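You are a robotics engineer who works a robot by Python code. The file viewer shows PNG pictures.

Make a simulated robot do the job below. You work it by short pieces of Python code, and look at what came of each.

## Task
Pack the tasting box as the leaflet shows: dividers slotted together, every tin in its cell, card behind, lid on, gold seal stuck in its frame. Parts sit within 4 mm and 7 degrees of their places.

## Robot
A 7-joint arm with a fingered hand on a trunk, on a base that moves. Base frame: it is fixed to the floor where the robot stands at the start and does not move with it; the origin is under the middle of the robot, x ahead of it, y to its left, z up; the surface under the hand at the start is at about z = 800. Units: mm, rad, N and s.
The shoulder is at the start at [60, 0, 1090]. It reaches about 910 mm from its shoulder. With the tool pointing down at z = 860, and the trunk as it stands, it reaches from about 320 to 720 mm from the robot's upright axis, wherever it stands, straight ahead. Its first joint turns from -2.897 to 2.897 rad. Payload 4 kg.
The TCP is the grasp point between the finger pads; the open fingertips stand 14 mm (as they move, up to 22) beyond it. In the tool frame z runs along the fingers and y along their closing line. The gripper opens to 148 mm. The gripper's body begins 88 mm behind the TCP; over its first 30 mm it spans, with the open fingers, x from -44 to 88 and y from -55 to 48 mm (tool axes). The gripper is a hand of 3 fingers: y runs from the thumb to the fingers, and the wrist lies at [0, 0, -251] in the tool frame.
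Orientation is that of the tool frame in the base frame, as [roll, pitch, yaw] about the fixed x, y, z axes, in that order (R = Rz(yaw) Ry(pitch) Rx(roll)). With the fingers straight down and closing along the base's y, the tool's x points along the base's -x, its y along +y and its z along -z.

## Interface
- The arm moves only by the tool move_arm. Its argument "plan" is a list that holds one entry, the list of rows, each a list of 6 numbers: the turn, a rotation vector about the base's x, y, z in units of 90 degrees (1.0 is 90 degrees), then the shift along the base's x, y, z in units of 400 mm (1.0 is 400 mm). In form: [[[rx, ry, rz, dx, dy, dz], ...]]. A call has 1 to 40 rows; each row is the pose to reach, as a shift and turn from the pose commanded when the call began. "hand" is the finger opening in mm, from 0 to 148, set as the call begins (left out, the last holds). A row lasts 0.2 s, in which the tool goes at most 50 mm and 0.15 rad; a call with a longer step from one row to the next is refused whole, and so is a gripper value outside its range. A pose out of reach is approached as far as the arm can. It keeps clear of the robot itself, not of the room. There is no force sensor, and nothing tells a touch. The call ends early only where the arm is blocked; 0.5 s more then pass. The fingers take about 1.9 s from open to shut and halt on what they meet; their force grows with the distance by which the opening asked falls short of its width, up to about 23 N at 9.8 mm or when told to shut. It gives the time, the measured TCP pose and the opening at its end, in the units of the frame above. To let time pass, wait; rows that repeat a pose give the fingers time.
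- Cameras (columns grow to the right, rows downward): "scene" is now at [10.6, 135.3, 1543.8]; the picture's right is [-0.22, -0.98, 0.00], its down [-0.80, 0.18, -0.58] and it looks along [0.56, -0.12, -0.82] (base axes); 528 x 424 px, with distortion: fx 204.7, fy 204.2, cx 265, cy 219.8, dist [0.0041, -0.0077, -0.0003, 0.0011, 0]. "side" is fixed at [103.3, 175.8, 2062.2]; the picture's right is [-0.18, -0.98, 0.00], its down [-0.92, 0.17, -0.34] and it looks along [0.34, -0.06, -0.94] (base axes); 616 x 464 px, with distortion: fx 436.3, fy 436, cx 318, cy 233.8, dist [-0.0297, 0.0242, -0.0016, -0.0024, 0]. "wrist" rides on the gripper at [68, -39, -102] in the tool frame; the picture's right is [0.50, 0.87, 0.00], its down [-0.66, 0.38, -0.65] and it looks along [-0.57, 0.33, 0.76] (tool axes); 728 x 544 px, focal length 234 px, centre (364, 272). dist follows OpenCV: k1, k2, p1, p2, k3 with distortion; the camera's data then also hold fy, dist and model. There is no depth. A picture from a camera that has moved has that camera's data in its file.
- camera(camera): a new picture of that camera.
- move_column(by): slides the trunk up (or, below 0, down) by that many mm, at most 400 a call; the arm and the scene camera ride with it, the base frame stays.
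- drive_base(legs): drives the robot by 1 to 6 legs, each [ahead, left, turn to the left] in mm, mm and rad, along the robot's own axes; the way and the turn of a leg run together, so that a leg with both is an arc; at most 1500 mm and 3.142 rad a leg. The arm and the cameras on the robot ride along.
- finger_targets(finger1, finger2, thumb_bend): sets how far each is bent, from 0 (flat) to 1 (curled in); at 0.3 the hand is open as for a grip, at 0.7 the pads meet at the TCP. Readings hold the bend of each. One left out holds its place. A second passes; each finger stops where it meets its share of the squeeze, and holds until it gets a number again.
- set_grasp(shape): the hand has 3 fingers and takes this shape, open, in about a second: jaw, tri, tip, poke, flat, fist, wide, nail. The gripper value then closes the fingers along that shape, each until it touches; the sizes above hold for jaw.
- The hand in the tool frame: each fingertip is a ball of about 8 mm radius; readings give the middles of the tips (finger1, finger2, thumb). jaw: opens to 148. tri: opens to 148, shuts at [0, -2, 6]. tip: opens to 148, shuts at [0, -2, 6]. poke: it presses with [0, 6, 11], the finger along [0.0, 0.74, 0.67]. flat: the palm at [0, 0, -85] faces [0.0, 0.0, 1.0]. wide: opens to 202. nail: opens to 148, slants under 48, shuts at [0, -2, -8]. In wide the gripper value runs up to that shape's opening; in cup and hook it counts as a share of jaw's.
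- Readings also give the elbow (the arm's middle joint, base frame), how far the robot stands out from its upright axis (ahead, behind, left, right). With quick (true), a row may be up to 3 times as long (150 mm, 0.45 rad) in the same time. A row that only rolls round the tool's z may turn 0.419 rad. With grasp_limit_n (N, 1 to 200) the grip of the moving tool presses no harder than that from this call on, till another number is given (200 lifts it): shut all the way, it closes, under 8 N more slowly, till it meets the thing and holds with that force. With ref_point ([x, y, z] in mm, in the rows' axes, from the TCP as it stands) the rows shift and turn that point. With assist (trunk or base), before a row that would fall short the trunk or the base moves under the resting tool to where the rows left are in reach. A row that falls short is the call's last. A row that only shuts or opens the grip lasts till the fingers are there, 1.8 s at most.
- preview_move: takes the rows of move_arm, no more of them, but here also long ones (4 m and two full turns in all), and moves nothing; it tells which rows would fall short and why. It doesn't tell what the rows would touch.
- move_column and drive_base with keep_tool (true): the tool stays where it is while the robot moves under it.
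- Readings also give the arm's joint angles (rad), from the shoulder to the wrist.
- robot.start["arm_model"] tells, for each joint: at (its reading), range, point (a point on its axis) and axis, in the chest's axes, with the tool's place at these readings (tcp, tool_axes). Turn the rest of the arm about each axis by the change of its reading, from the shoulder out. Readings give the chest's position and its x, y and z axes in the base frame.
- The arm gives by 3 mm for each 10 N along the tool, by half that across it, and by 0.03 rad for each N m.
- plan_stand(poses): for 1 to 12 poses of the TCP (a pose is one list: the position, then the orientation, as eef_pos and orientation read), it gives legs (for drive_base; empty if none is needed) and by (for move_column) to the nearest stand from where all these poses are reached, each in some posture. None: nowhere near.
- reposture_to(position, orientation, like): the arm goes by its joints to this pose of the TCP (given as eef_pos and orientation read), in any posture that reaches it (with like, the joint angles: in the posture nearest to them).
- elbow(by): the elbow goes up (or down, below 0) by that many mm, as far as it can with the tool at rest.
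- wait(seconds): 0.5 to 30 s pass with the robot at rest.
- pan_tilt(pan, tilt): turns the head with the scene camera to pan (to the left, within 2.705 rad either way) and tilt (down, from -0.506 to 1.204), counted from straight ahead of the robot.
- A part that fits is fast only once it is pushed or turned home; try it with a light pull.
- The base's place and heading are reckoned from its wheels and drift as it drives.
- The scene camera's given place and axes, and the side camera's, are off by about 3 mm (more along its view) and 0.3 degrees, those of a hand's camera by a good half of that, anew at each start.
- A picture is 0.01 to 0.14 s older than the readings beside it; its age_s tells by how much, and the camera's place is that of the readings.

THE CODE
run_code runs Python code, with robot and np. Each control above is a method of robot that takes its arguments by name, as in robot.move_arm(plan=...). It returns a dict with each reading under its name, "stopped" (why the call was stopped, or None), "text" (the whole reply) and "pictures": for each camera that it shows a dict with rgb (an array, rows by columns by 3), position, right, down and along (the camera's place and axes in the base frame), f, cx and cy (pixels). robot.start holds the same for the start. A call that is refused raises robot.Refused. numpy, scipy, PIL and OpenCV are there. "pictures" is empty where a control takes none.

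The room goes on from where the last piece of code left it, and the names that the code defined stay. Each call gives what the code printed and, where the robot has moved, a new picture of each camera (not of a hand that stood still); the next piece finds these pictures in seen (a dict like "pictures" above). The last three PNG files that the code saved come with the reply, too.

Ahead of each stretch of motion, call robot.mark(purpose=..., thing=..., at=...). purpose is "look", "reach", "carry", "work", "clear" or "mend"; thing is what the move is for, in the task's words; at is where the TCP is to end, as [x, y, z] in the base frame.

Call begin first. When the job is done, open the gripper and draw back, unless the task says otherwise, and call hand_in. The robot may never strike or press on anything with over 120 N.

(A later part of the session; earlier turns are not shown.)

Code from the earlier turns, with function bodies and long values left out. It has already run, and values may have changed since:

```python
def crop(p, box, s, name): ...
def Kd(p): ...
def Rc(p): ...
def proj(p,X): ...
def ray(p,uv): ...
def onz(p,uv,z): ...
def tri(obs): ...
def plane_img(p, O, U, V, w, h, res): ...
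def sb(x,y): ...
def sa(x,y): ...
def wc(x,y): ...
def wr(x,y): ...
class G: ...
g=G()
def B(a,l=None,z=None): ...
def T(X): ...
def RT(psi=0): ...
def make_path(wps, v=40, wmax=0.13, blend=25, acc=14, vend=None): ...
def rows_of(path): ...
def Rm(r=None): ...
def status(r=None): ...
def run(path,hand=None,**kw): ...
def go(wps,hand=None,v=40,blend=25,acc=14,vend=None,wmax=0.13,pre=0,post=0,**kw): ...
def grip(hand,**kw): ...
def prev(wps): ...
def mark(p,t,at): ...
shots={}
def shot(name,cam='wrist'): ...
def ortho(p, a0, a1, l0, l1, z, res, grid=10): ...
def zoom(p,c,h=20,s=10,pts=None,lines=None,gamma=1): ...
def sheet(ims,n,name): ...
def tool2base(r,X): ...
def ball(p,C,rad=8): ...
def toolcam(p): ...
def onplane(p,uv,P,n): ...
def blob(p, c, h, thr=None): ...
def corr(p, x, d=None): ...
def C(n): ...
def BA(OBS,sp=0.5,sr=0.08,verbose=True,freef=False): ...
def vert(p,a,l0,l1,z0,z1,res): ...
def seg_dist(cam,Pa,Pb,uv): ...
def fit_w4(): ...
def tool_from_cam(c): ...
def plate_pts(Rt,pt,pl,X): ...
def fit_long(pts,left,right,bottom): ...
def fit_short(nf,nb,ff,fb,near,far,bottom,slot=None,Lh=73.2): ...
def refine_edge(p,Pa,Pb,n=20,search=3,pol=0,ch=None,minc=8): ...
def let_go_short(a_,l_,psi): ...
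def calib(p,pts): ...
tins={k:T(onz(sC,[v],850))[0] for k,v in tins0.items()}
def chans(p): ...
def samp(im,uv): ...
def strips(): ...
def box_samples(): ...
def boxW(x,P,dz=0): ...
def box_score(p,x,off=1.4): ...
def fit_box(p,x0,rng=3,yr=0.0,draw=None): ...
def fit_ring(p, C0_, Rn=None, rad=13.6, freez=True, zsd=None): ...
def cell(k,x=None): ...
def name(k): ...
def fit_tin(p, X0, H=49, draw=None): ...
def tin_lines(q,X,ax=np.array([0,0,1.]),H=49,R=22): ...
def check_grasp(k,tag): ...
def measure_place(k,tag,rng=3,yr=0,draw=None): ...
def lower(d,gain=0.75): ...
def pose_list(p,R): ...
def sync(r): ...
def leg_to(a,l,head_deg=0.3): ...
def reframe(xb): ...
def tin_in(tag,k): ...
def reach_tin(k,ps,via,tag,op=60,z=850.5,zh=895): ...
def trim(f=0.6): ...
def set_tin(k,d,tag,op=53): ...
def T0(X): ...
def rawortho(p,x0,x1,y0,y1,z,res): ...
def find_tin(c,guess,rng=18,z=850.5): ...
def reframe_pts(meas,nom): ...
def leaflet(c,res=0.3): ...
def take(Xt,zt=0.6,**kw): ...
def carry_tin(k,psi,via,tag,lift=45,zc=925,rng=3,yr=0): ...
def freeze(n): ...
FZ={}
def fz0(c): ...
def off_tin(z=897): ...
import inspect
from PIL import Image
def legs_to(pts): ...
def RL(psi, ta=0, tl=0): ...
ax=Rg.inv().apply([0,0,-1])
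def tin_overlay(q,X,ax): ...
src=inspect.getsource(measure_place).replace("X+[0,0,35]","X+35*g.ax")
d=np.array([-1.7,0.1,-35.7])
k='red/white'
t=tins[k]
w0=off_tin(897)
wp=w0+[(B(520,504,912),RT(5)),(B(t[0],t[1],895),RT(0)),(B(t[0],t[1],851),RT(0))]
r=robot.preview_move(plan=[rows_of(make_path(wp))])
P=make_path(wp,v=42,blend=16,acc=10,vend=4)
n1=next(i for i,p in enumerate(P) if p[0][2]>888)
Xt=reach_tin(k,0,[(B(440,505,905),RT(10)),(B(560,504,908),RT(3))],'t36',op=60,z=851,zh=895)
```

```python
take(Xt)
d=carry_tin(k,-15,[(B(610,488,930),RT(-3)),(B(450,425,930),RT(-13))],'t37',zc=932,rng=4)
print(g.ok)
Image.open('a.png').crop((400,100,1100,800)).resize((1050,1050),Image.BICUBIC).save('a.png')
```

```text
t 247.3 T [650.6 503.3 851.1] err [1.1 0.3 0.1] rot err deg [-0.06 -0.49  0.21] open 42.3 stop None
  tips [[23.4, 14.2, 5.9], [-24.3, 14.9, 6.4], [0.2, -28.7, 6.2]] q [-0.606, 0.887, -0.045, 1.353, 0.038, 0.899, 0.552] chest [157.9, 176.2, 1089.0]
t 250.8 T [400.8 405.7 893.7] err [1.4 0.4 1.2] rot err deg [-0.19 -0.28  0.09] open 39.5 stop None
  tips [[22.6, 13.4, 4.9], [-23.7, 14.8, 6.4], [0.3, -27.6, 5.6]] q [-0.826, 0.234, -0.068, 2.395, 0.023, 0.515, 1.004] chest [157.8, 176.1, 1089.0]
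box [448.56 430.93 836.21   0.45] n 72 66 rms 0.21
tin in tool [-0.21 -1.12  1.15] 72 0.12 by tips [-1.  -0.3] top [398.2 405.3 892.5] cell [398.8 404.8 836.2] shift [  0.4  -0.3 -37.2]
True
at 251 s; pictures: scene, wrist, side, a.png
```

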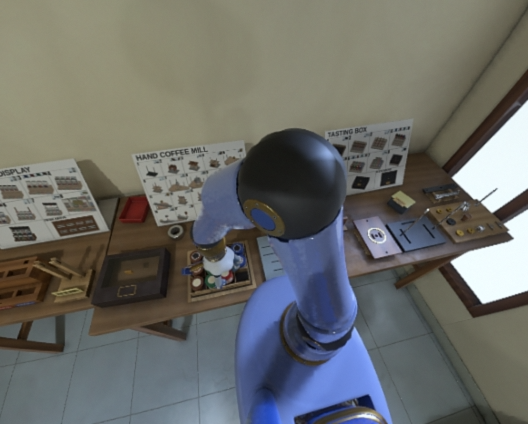

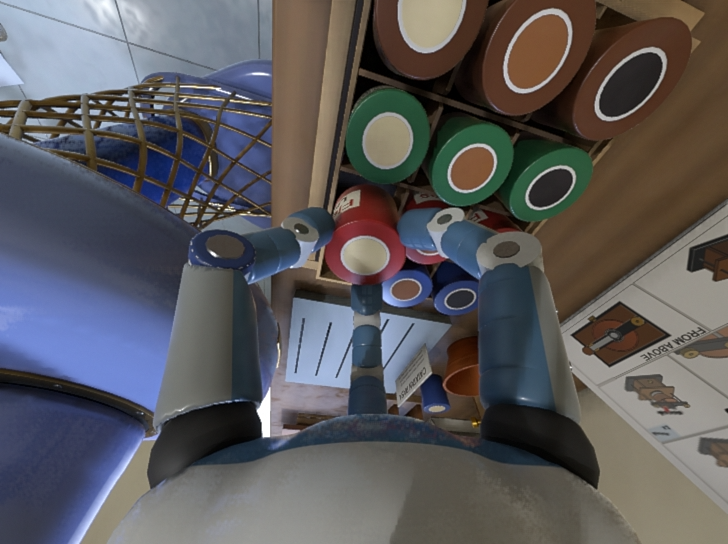

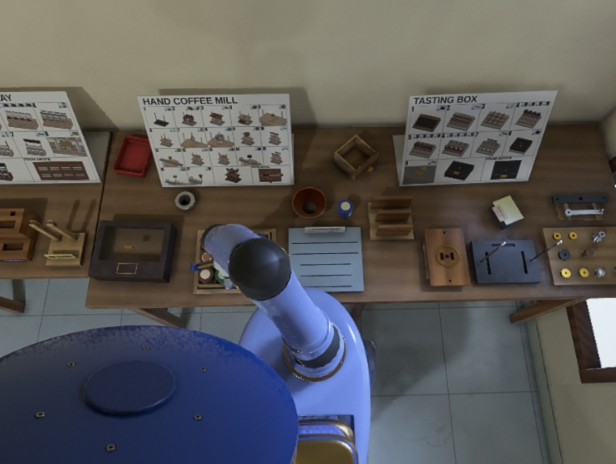

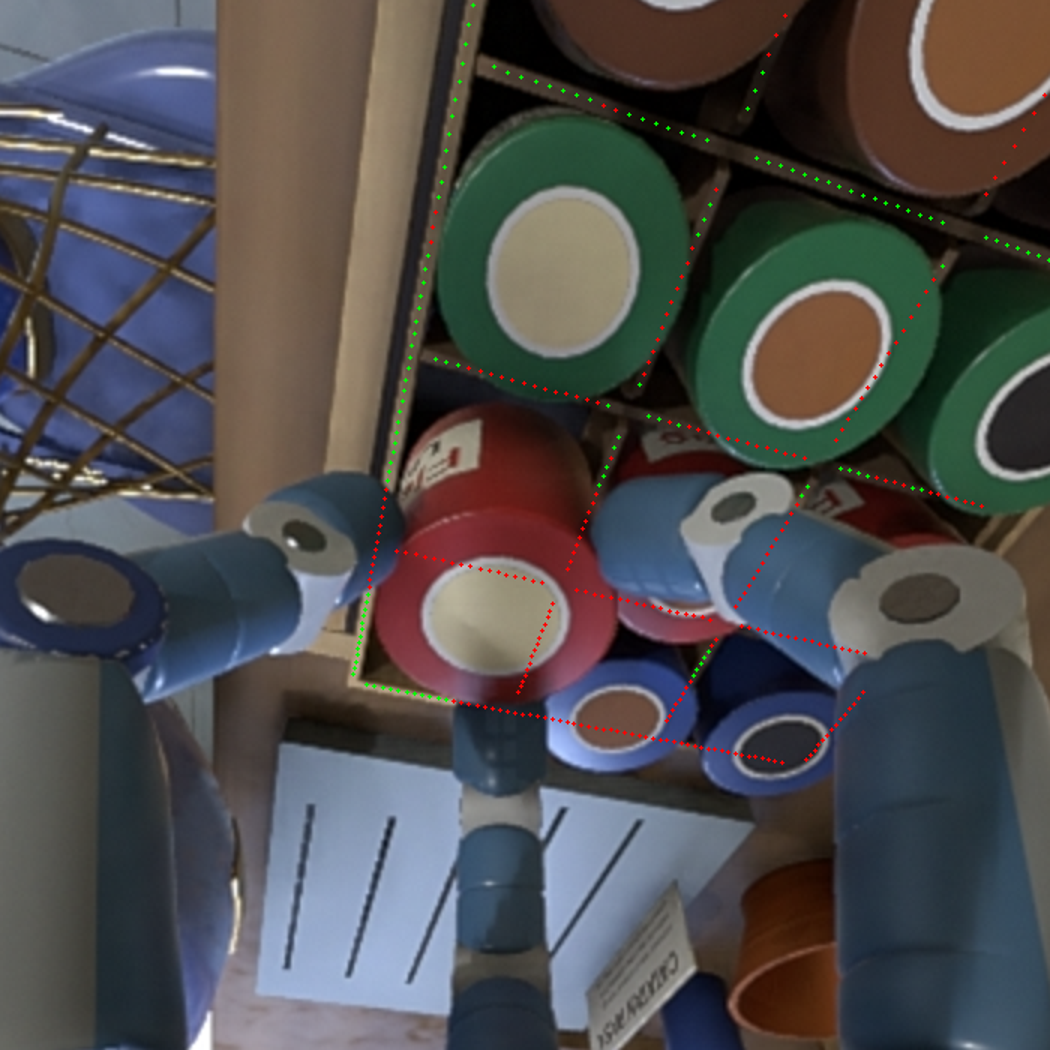

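```python
print(set_tin(k,d,'t38',op=51))
print(cell('blue/white'))
```

```text
t 252.7 T [400.6 405.7 856.2] err [0.8 0.7 1.9] rot err deg [-0.11 -0.18  0.03] open 39.6 stop None
  tips [[22.6, 13.4, 4.9], [-23.7, 14.8, 6.4], [0.3, -27.6, 5.6]] q [-0.812, 0.347, -0.056, 2.41, 0.04, 0.386, 0.986] chest [157.7, 176.1, 1089.1]
box [447.55 430.99 836.48   0.54] n 58 58 rms 0.18
tin in tool [-0.19 -0.94  0.92] 72 0.09 by tips [-1.  -0.3] top [397.8 404.3 855.8] cell [397.8 404.8 836.5] shift [-0.2  0.6 -0.2]
t 253.8 T [400.9 405.  856.1] err [ 1.2 -0.   1.8] rot err deg [-0.14 -0.29  0.14] open 50.1 stop None
  tips [[27.3, 16.0, 5.0], [-29.2, 16.9, 6.1], [-0.1, -34.6, 5.8]] q [-0.812, 0.351, -0.058, 2.412, 0.04, 0.38, 0.986] chest [157.8, 176.1, 1089.0]
True
[399.80183096 355.47005037 837.1       ]
at 254 s; pictures: scene, wrist, side
```

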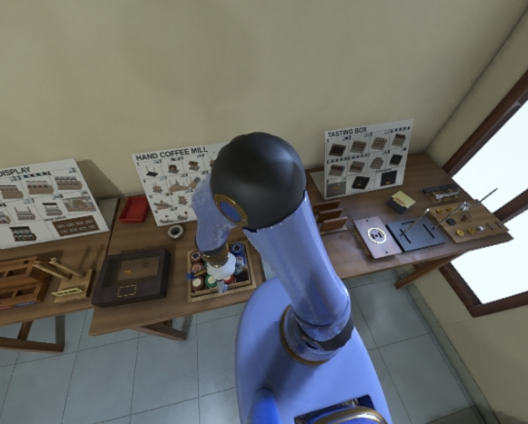

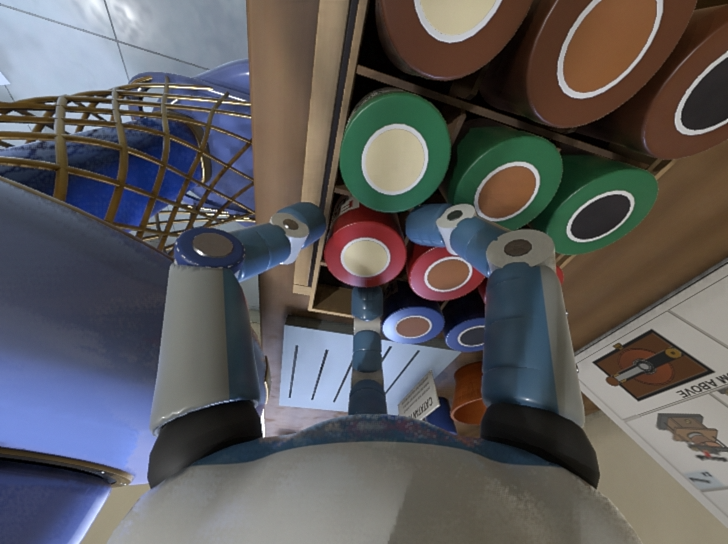

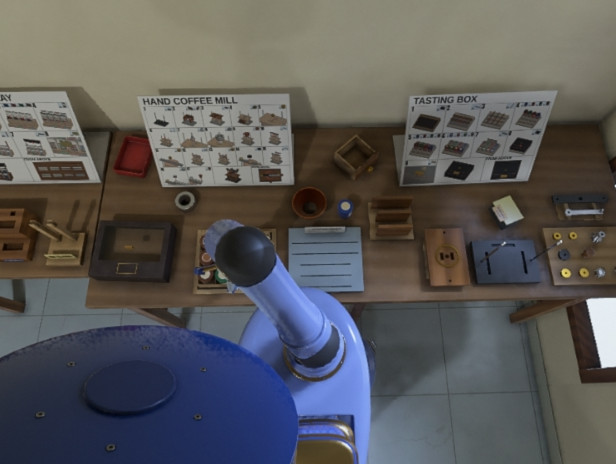

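```python
mark('clear',name(k),g.p+[0,0,30])
go(off_tin(884),v=30,blend=3,acc=12)
k='blue/white'
Xt=reach_tin(k,-3,[(B(425,375,908),RT(-14)),(B(560,165,910),RT(-5))],'t39',op=60,z=851,zh=900)
```

```text
t 254.8 T [401.1 404.5 885.4] err [ 2.  -0.6  1.4] rot err deg [-0.14 -0.29  0.14] open 50.2 stop None
  tips [[27.9, 15.8, 4.6], [-29.2, 16.9, 6.1], [-0.1, -34.6, 5.8]] q [-0.822, 0.257, -0.066, 2.405, 0.026, 0.48, 0.998] chest [157.8, 176.1, 1089.0]
t 258.5 T [611.5  97.2 852.3] err [ 2.5 -1.1  1.3] rot err deg [ 0.21 -0.45  0.06] open 58.5 stop None
  tips [[32.9, 19.3, 6.8], [-33.0, 18.9, 6.1], [-0.1, -38.1, 6.0]] q [0.096, 0.611, -0.168, 1.918, 0.176, 0.618, -0.323] chest [157.9, 176.0, 1089.0]
tin top in tool frame [ 0.  -1.4  2.3] 72 0.13 table [607.3  97.3 849.1]
at 259 s; pictures: scene, wrist, side
```

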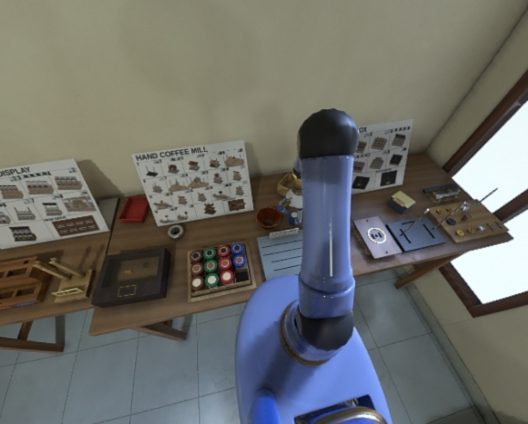

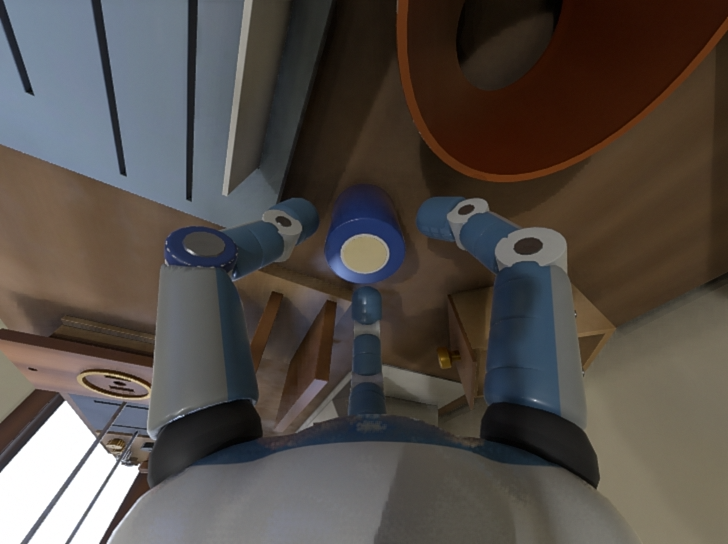

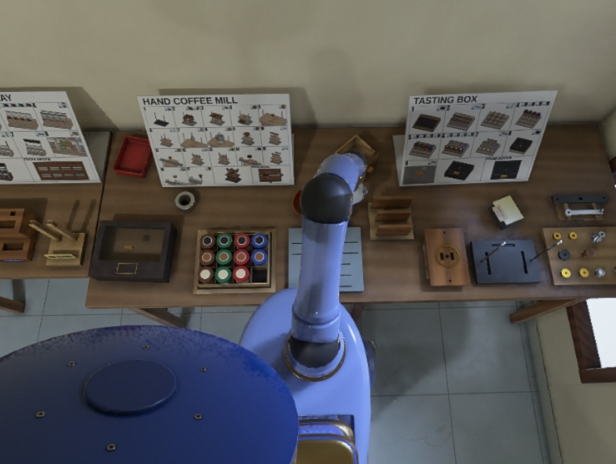

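```python
ce=cell(k)
wp=[(g.p+[0,0,62],g.R),(B(560,170,930),RT(-6)),(B(ce[0],ce[1],924),RT(-15)),(B(ce[0],ce[1],892.5),RT(-15)),(B(ce[0]-1,ce[1],854),RT(-15))]
r=robot.preview_move(plan=[rows_of(make_path(wp))]);assert 'every row is in reach' in r['text'],r['text']
take(Xt)
d=carry_tin(k,-15,[(B(560,170,930),RT(-6))],'t40',lift=62,zc=932,rng=4)
print(g.ok)
Image.open('a.png').crop((400,100,1100,800)).resize((1050,1050),Image.BICUBIC).save('a.png')
```

```text
t 259.8 T [609.2  97.9 850.5] err [ 1.4 -0.5  1.2] rot err deg [ 0.21 -0.45  0.06] open 38.0 stop None
  tips [[24.1, 14.0, 6.4], [-24.4, 15.0, 6.1], [0.3, -26.1, 5.6]] q [0.098, 0.613, -0.168, 1.923, 0.176, 0.613, -0.325] chest [157.9, 176.0, 1089.0]
t 263.7 T [400.4 355.1 894.2] err [ 0.6 -0.4  1.7] rot err deg [ 0.2  -0.15  0.09] open 38.3 stop None
  tips [[24.1, 14.0, 6.4], [-25.1, 14.0, 5.9], [0.3, -26.1, 5.6]] q [-0.606, 0.161, 0.016, 2.505, -0.007, 0.469, 0.892] chest [157.8, 176.1, 1089.0]
box [448.3  431.36 837.37   0.48] n 55 51 rms 0.15
tin in tool [-0.64  1.43  0.36] 72 0.11 by tips [-0.5  1.5] top [400.9 353.7 894.4] cell [398.9 355.4 837.4] shift [ -2.2   1.5 -37.9]
True
at 264 s; pictures: scene, wrist, side, a.png
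```

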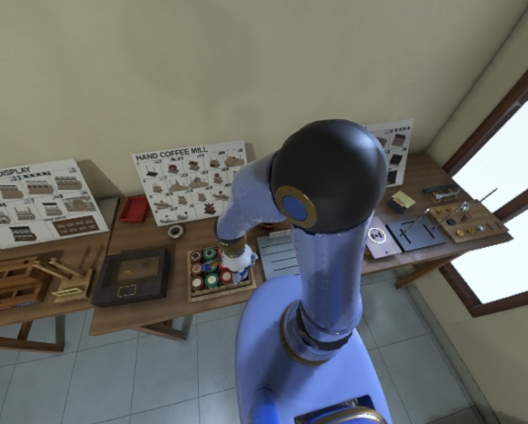

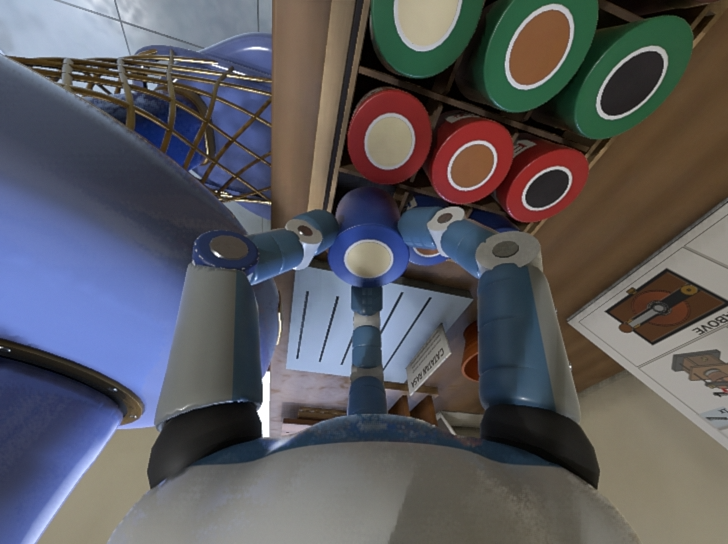

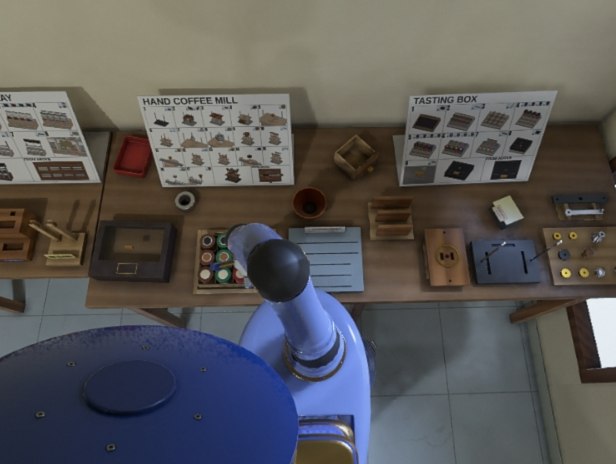

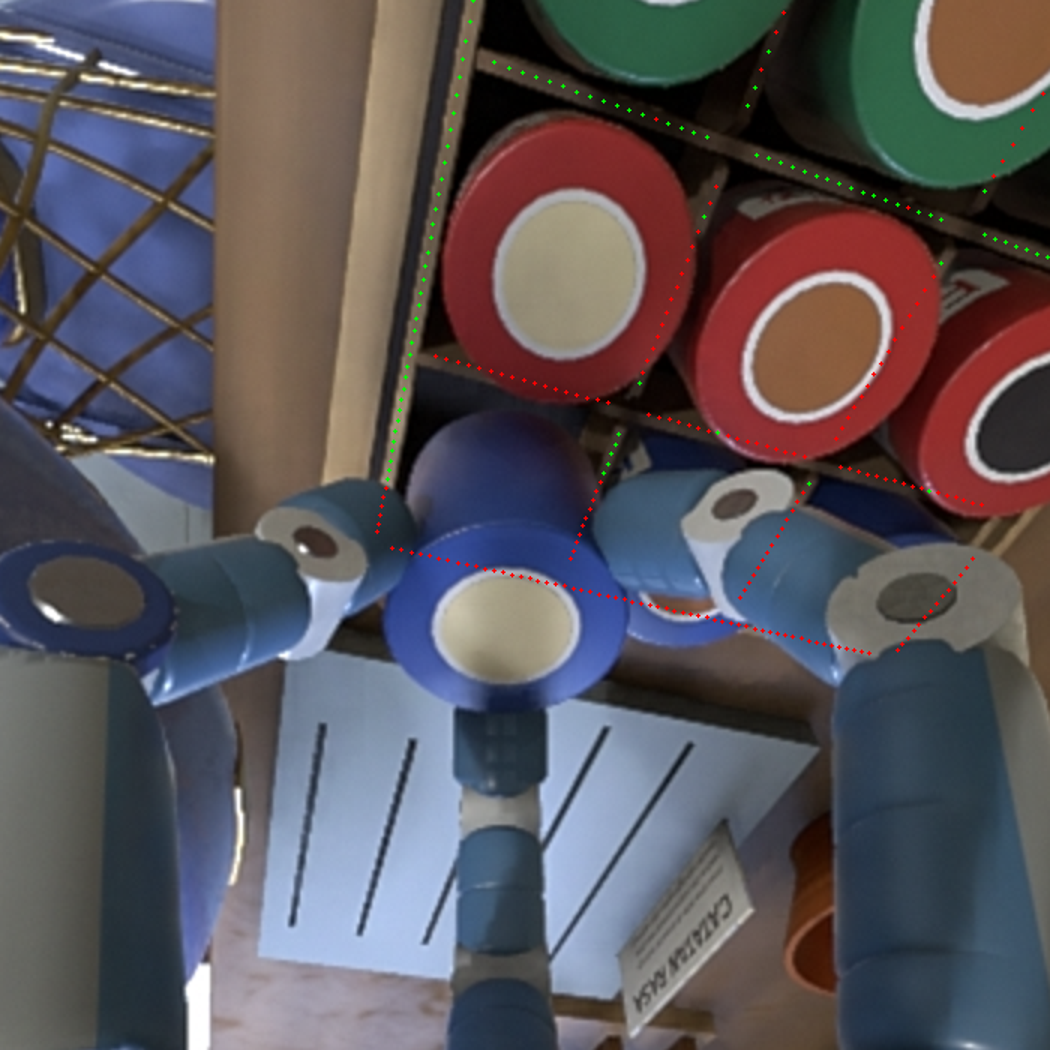

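```python
print(set_tin(k,d,'t41',op=51))
```

```text
t 265.3 T [399.3 355.8 854.6] err [ 1.3 -0.8  1. ] rot err deg [ 0.2  -0.15  0.09] open 38.5 stop None
  tips [[24.1, 14.0, 6.4], [-25.1, 14.0, 5.9], [0.3, -26.1, 5.6]] q [-0.618, 0.293, 0.014, 2.525, -0.016, 0.318, 0.909] chest [157.7, 176.2, 1089.1]
box [448.56 431.76 835.57   0.24] n 34 49 rms 0.12
tin in tool [-0.11  1.1  -0.48] 72 0.11 by tips [-0.5  1.5] top [398.3 356.6 855.3] cell [398.9 356.1 835.6] shift [ 0.4 -0.7 -0.6]
t 266.5 T [398.6 355.4 855.2] err [ 0.6 -1.2  1.6] rot err deg [ 0.31 -0.18  0.09] open 51.2 stop None
  tips [[30.6, 17.8, 5.9], [-29.4, 16.4, 6.0], [-0.5, -34.5, 6.1]] q [-0.618, 0.297, 0.016, 2.525, -0.016, 0.312, 0.909] chest [157.8, 176.1, 1089.0]
True
at 267 s; pictures: scene, wrist, side
```

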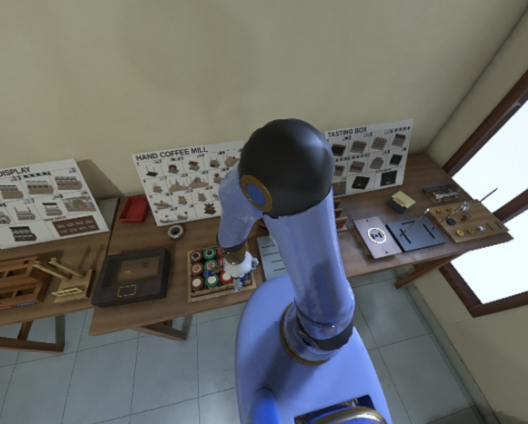

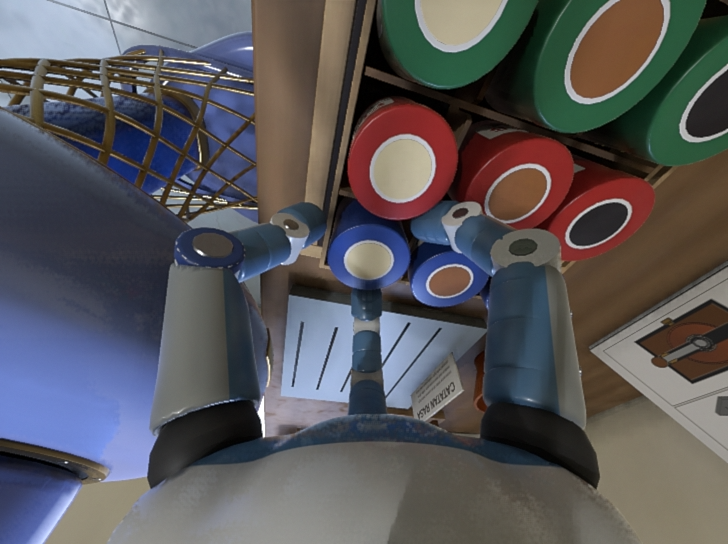

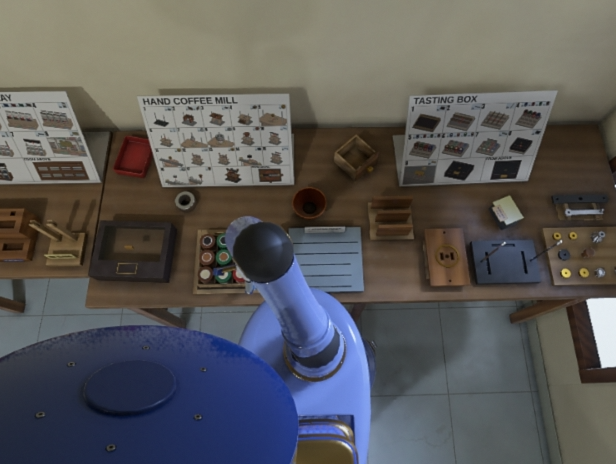

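```python
c=C('t36');xb=fit_box(c,g.box,rng=4,yr=0,draw='c.png')
ortho(c,500,560,320,545,837,0.16).save('a.png')
c=C('t39');ortho(c,510,570,90,240,855.3,0.12).save('b.png')
```

```text
box [451.06 431.73 836.74   0.42] n 28 15 rms 0.18
at 267 s; pictures: c.png, a.png, b.png
```

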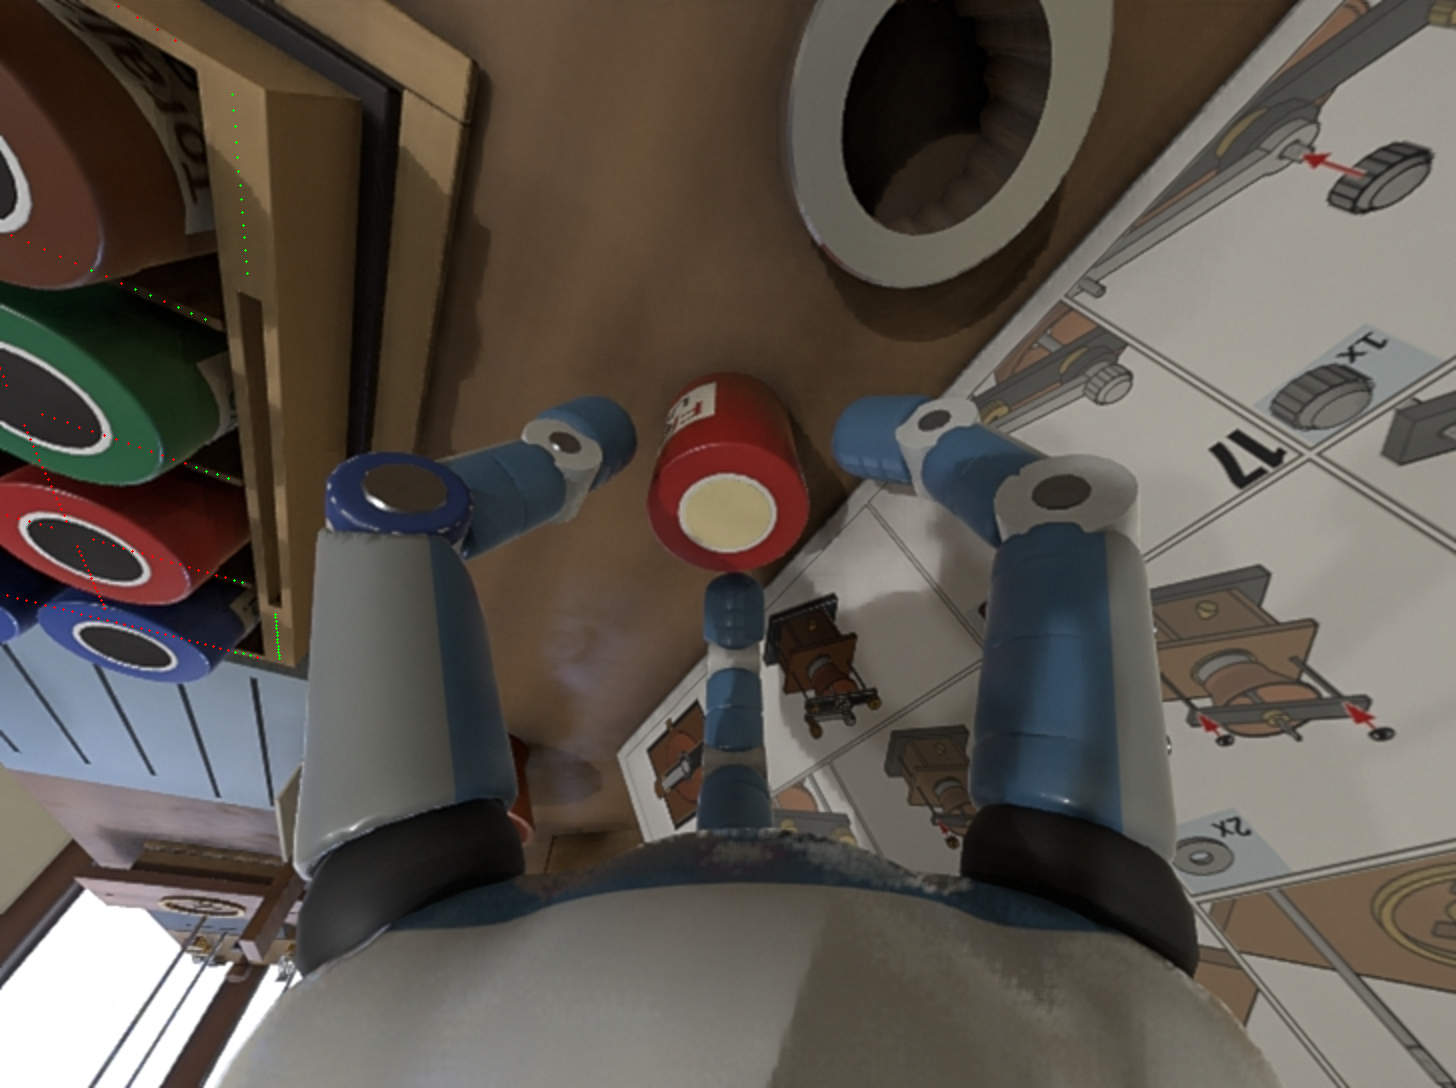

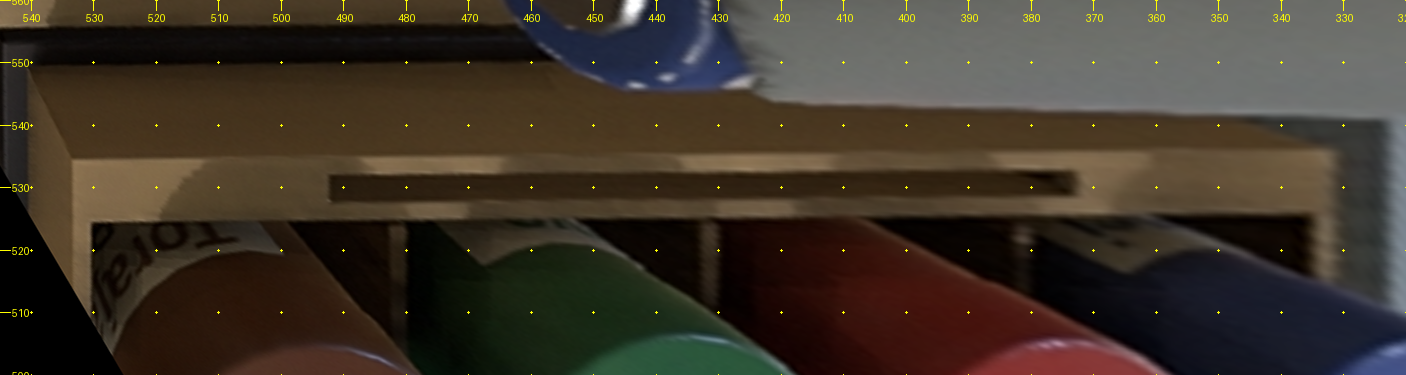

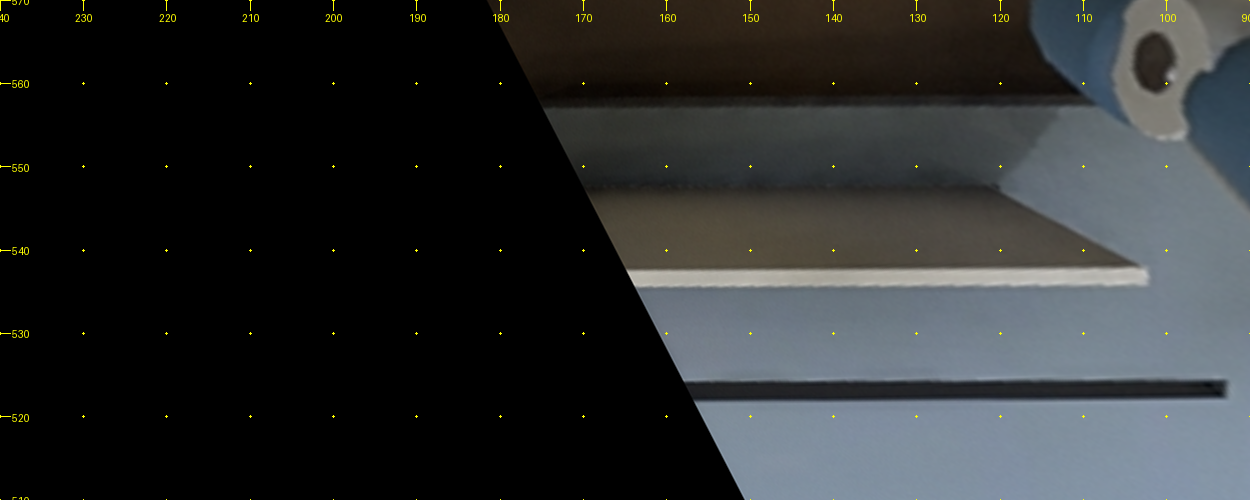

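```python
ims=[]
for n in ['t37','t40','t41']:
    ims.append(vert(C(n),536,85,240,795,870,0.125))
sheet(ims,1,'a.png')
# earlier pictures that show the card
for n in shots:
    if n[0] in 'wt' and n!='tmp' and n in FZ:
        q=FZ[n];print(n,np.round(q['position']),np.round(proj(q,[[537,103,855.3],[537,223,855.3]])).tolist())
```

```text
w0 [ 305. -126. 1147.] [[380.0, 302.0], [423.0, 327.0]]
w5 [433. 516. 992.] [[286.0, 410.0], [316.0, 381.0]]
w15 [385. 445. 976.] [[-1039.0, -155.0], [-251.0, 121.0]]
w23 [383. 392. 976.] [[-572.0, 20.0], [-66.0, 190.0]]
w27 [384. 343. 973.] [[-337.0, 100.0], [50.0, 230.0]]
w29 [381. 347. 951.] [[-484.0, 113.0], [1.0, 256.0]]
t1 [341. -54. 951.] [[641.0, 341.0], [858.0, 313.0]]
t2 [427. 428. 991.] [[-455.0, 44.0], [-67.0, 152.0]]
t5 [ 555. -116.  952.] [[nan, nan], [nan, nan]]
t6 [433. 365. 994.] [[-481.0, -97.0], [13.0, 120.0]]
t22 [ 554. -241.  956.] [[nan, nan], [nan, nan]]
at 267 s; pictures: a.png
```

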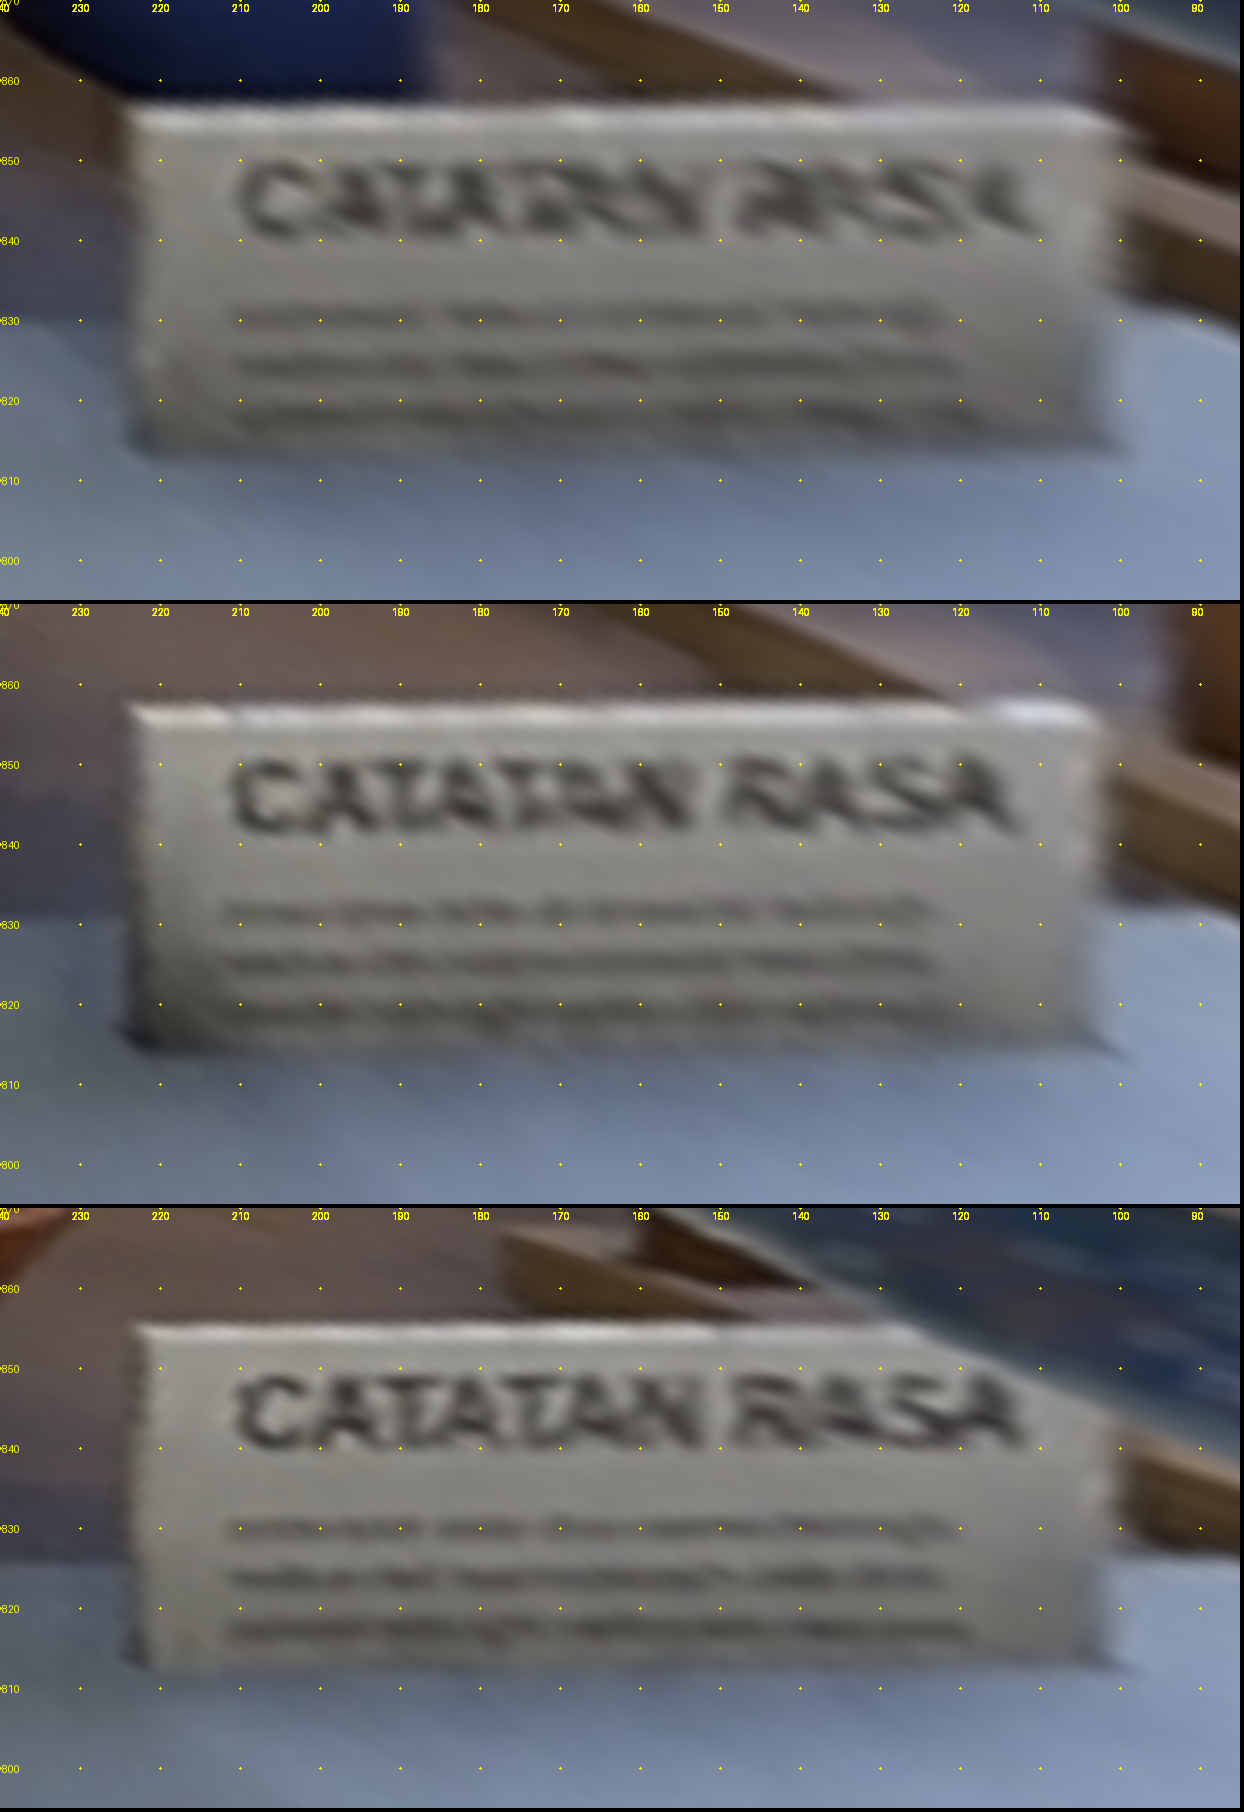

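```python
for n in ['t32','t36','t37','t39','t40','t41']: freeze(n)
mark('clear',name(k),g.p+[0,0,30])
go(off_tin(884),v=30,blend=3,acc=12)
tg=B(538.2,162.3,855.2)
wp=[(B(425,325,903),RT(-12)),(B(538.2,162.3,893),RT(0)),(tg,RT(0))]
mark('reach','card',tg)
go(wp,hand=20,v=42,blend=16,vend=3.5)
shot('c1');c=C('c1');Rt,pt=tool_from_cam(c);print('tool',T(pt))
ortho(c,515,560,90,240,855,0.11).save('a.png')
```

```text
t 267.6 T [400.1 357.1 884.6] err [1.3 0.7 0.6] rot err deg [ 0.28 -0.29  0.14] open 50.9 stop None
  tips [[29.4, 17.2, 6.2], [-29.4, 16.4, 6.0], [-0.5, -34.5, 6.1]] q [-0.611, 0.188, 0.019, 2.512, -0.009, 0.435, 0.901] chest [157.8, 176.1, 1089.0]
t 270.7 T [540.8 162.9 856. ] err [2.6 0.6 0.8] rot err deg [ 0.11 -0.32 -0.36] open 19.1 stop None
  tips [[16.6, 9.1, 5.9], [-15.8, 8.9, 6.4], [-0.6, -18.3, 5.7]] q [-0.017, 0.45, -0.131, 2.217, 0.133, 0.476, -0.209] chest [157.9, 176.1, 1089.5]
tool [538.7 163.2 856.1]
at 271 s; pictures: scene, wrist, side, a.png
```

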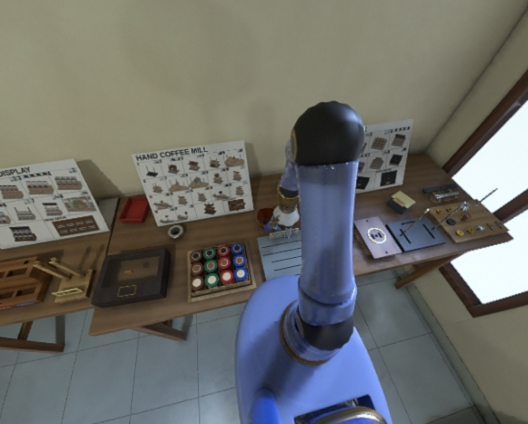

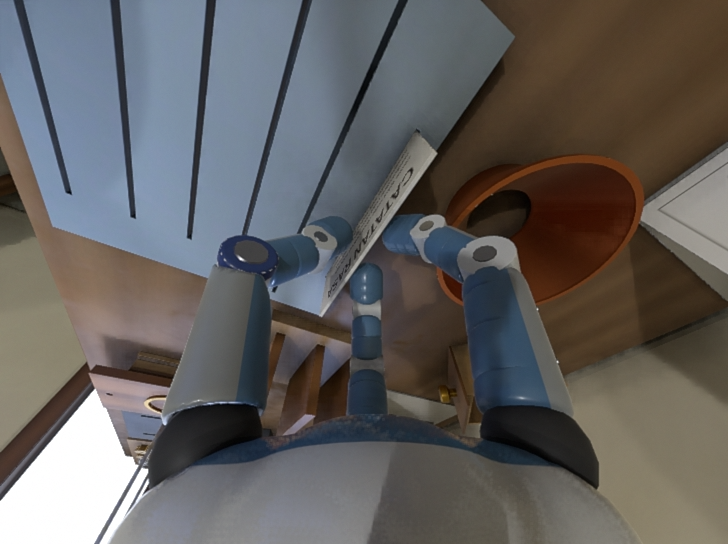

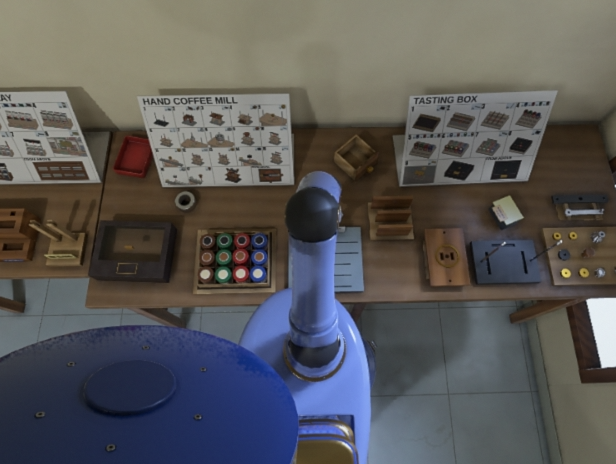

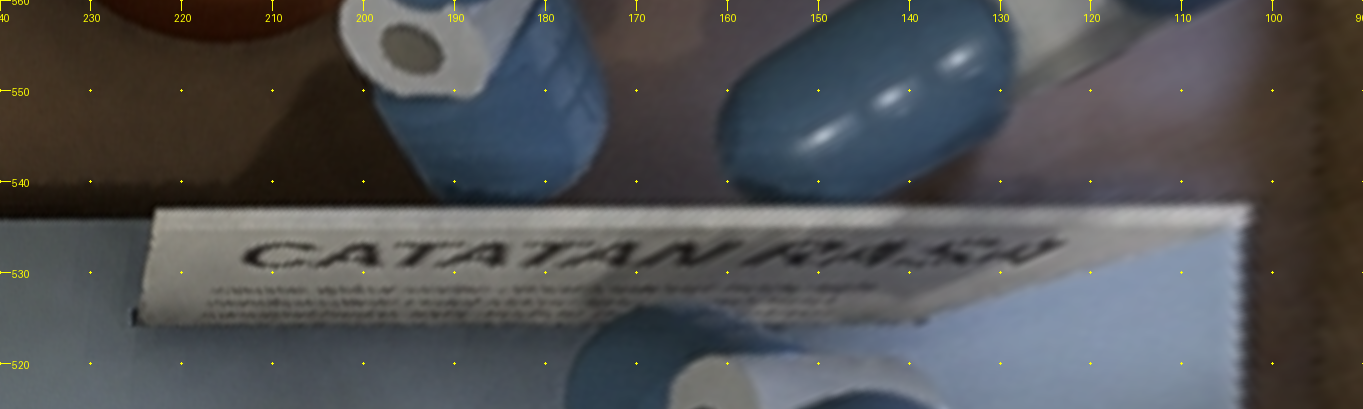

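```python
grip(0,grasp_limit_n=200)
shot('c2')
sl=T(boxW(g.box,[79.1,0.1])[0]);print(sl)
tg=B(sl[0]+2.3,sl[1]+0.5,899)
mark('carry','card',B(sl[0]+2.3,sl[1]+0.5,865))
wp=[(g.p+[0,0,22],g.R),(B(538,185,912),RT(0)),(B(535,260,915),RT(0.2)),(B(sl[0]+3,sl[1]-15,915),RT(0.4)),(tg,RT(0.4))]
go(wp,v=36,blend=10,acc=6,vend=4)
shot('c3');c=C('c3');xb=fit_box(c,g.box,rng=4,draw='b.png');Rt,pt=tool_from_cam(c);print('tool',T(pt))
crop(shots['c3'],(270,90,490,350),5,'a.png')
```

```text
t 271.8 T [540.8 162.9 856.1] err [2.6 0.6 0.9] rot err deg [ 0.11 -0.32 -0.36] open 0.4 stop None
  tips [[6.4, 4.1, 5.8], [-5.1, 3.5, 5.4], [-0.4, -8.2, 6.3]] q [-0.017, 0.45, -0.131, 2.217, 0.131, 0.476, -0.209] chest [157.9, 176.0, 1089.4]
[528.4 431.9 837.1]
t 275.4 T [531.7 431.7 898.7] err [ 1.  -0.7 -0.3] rot err deg [ 0.12 -0.49 -0.19] open 0.5 stop None
  tips [[6.4, 4.1, 5.8], [-4.2, 6.1, 4.4], [-0.2, -7.0, 6.3]] q [-0.62, 0.469, -0.033, 1.97, 0.017, 0.696, 0.578] chest [157.9, 176.1, 1089.5]
box [449.95 434.21 837.31   0.12] n 55 29 rms 0.26
tool [530.2 433.8 899.8]
at 275 s; pictures: scene, wrist, side, b.png, a.png
```

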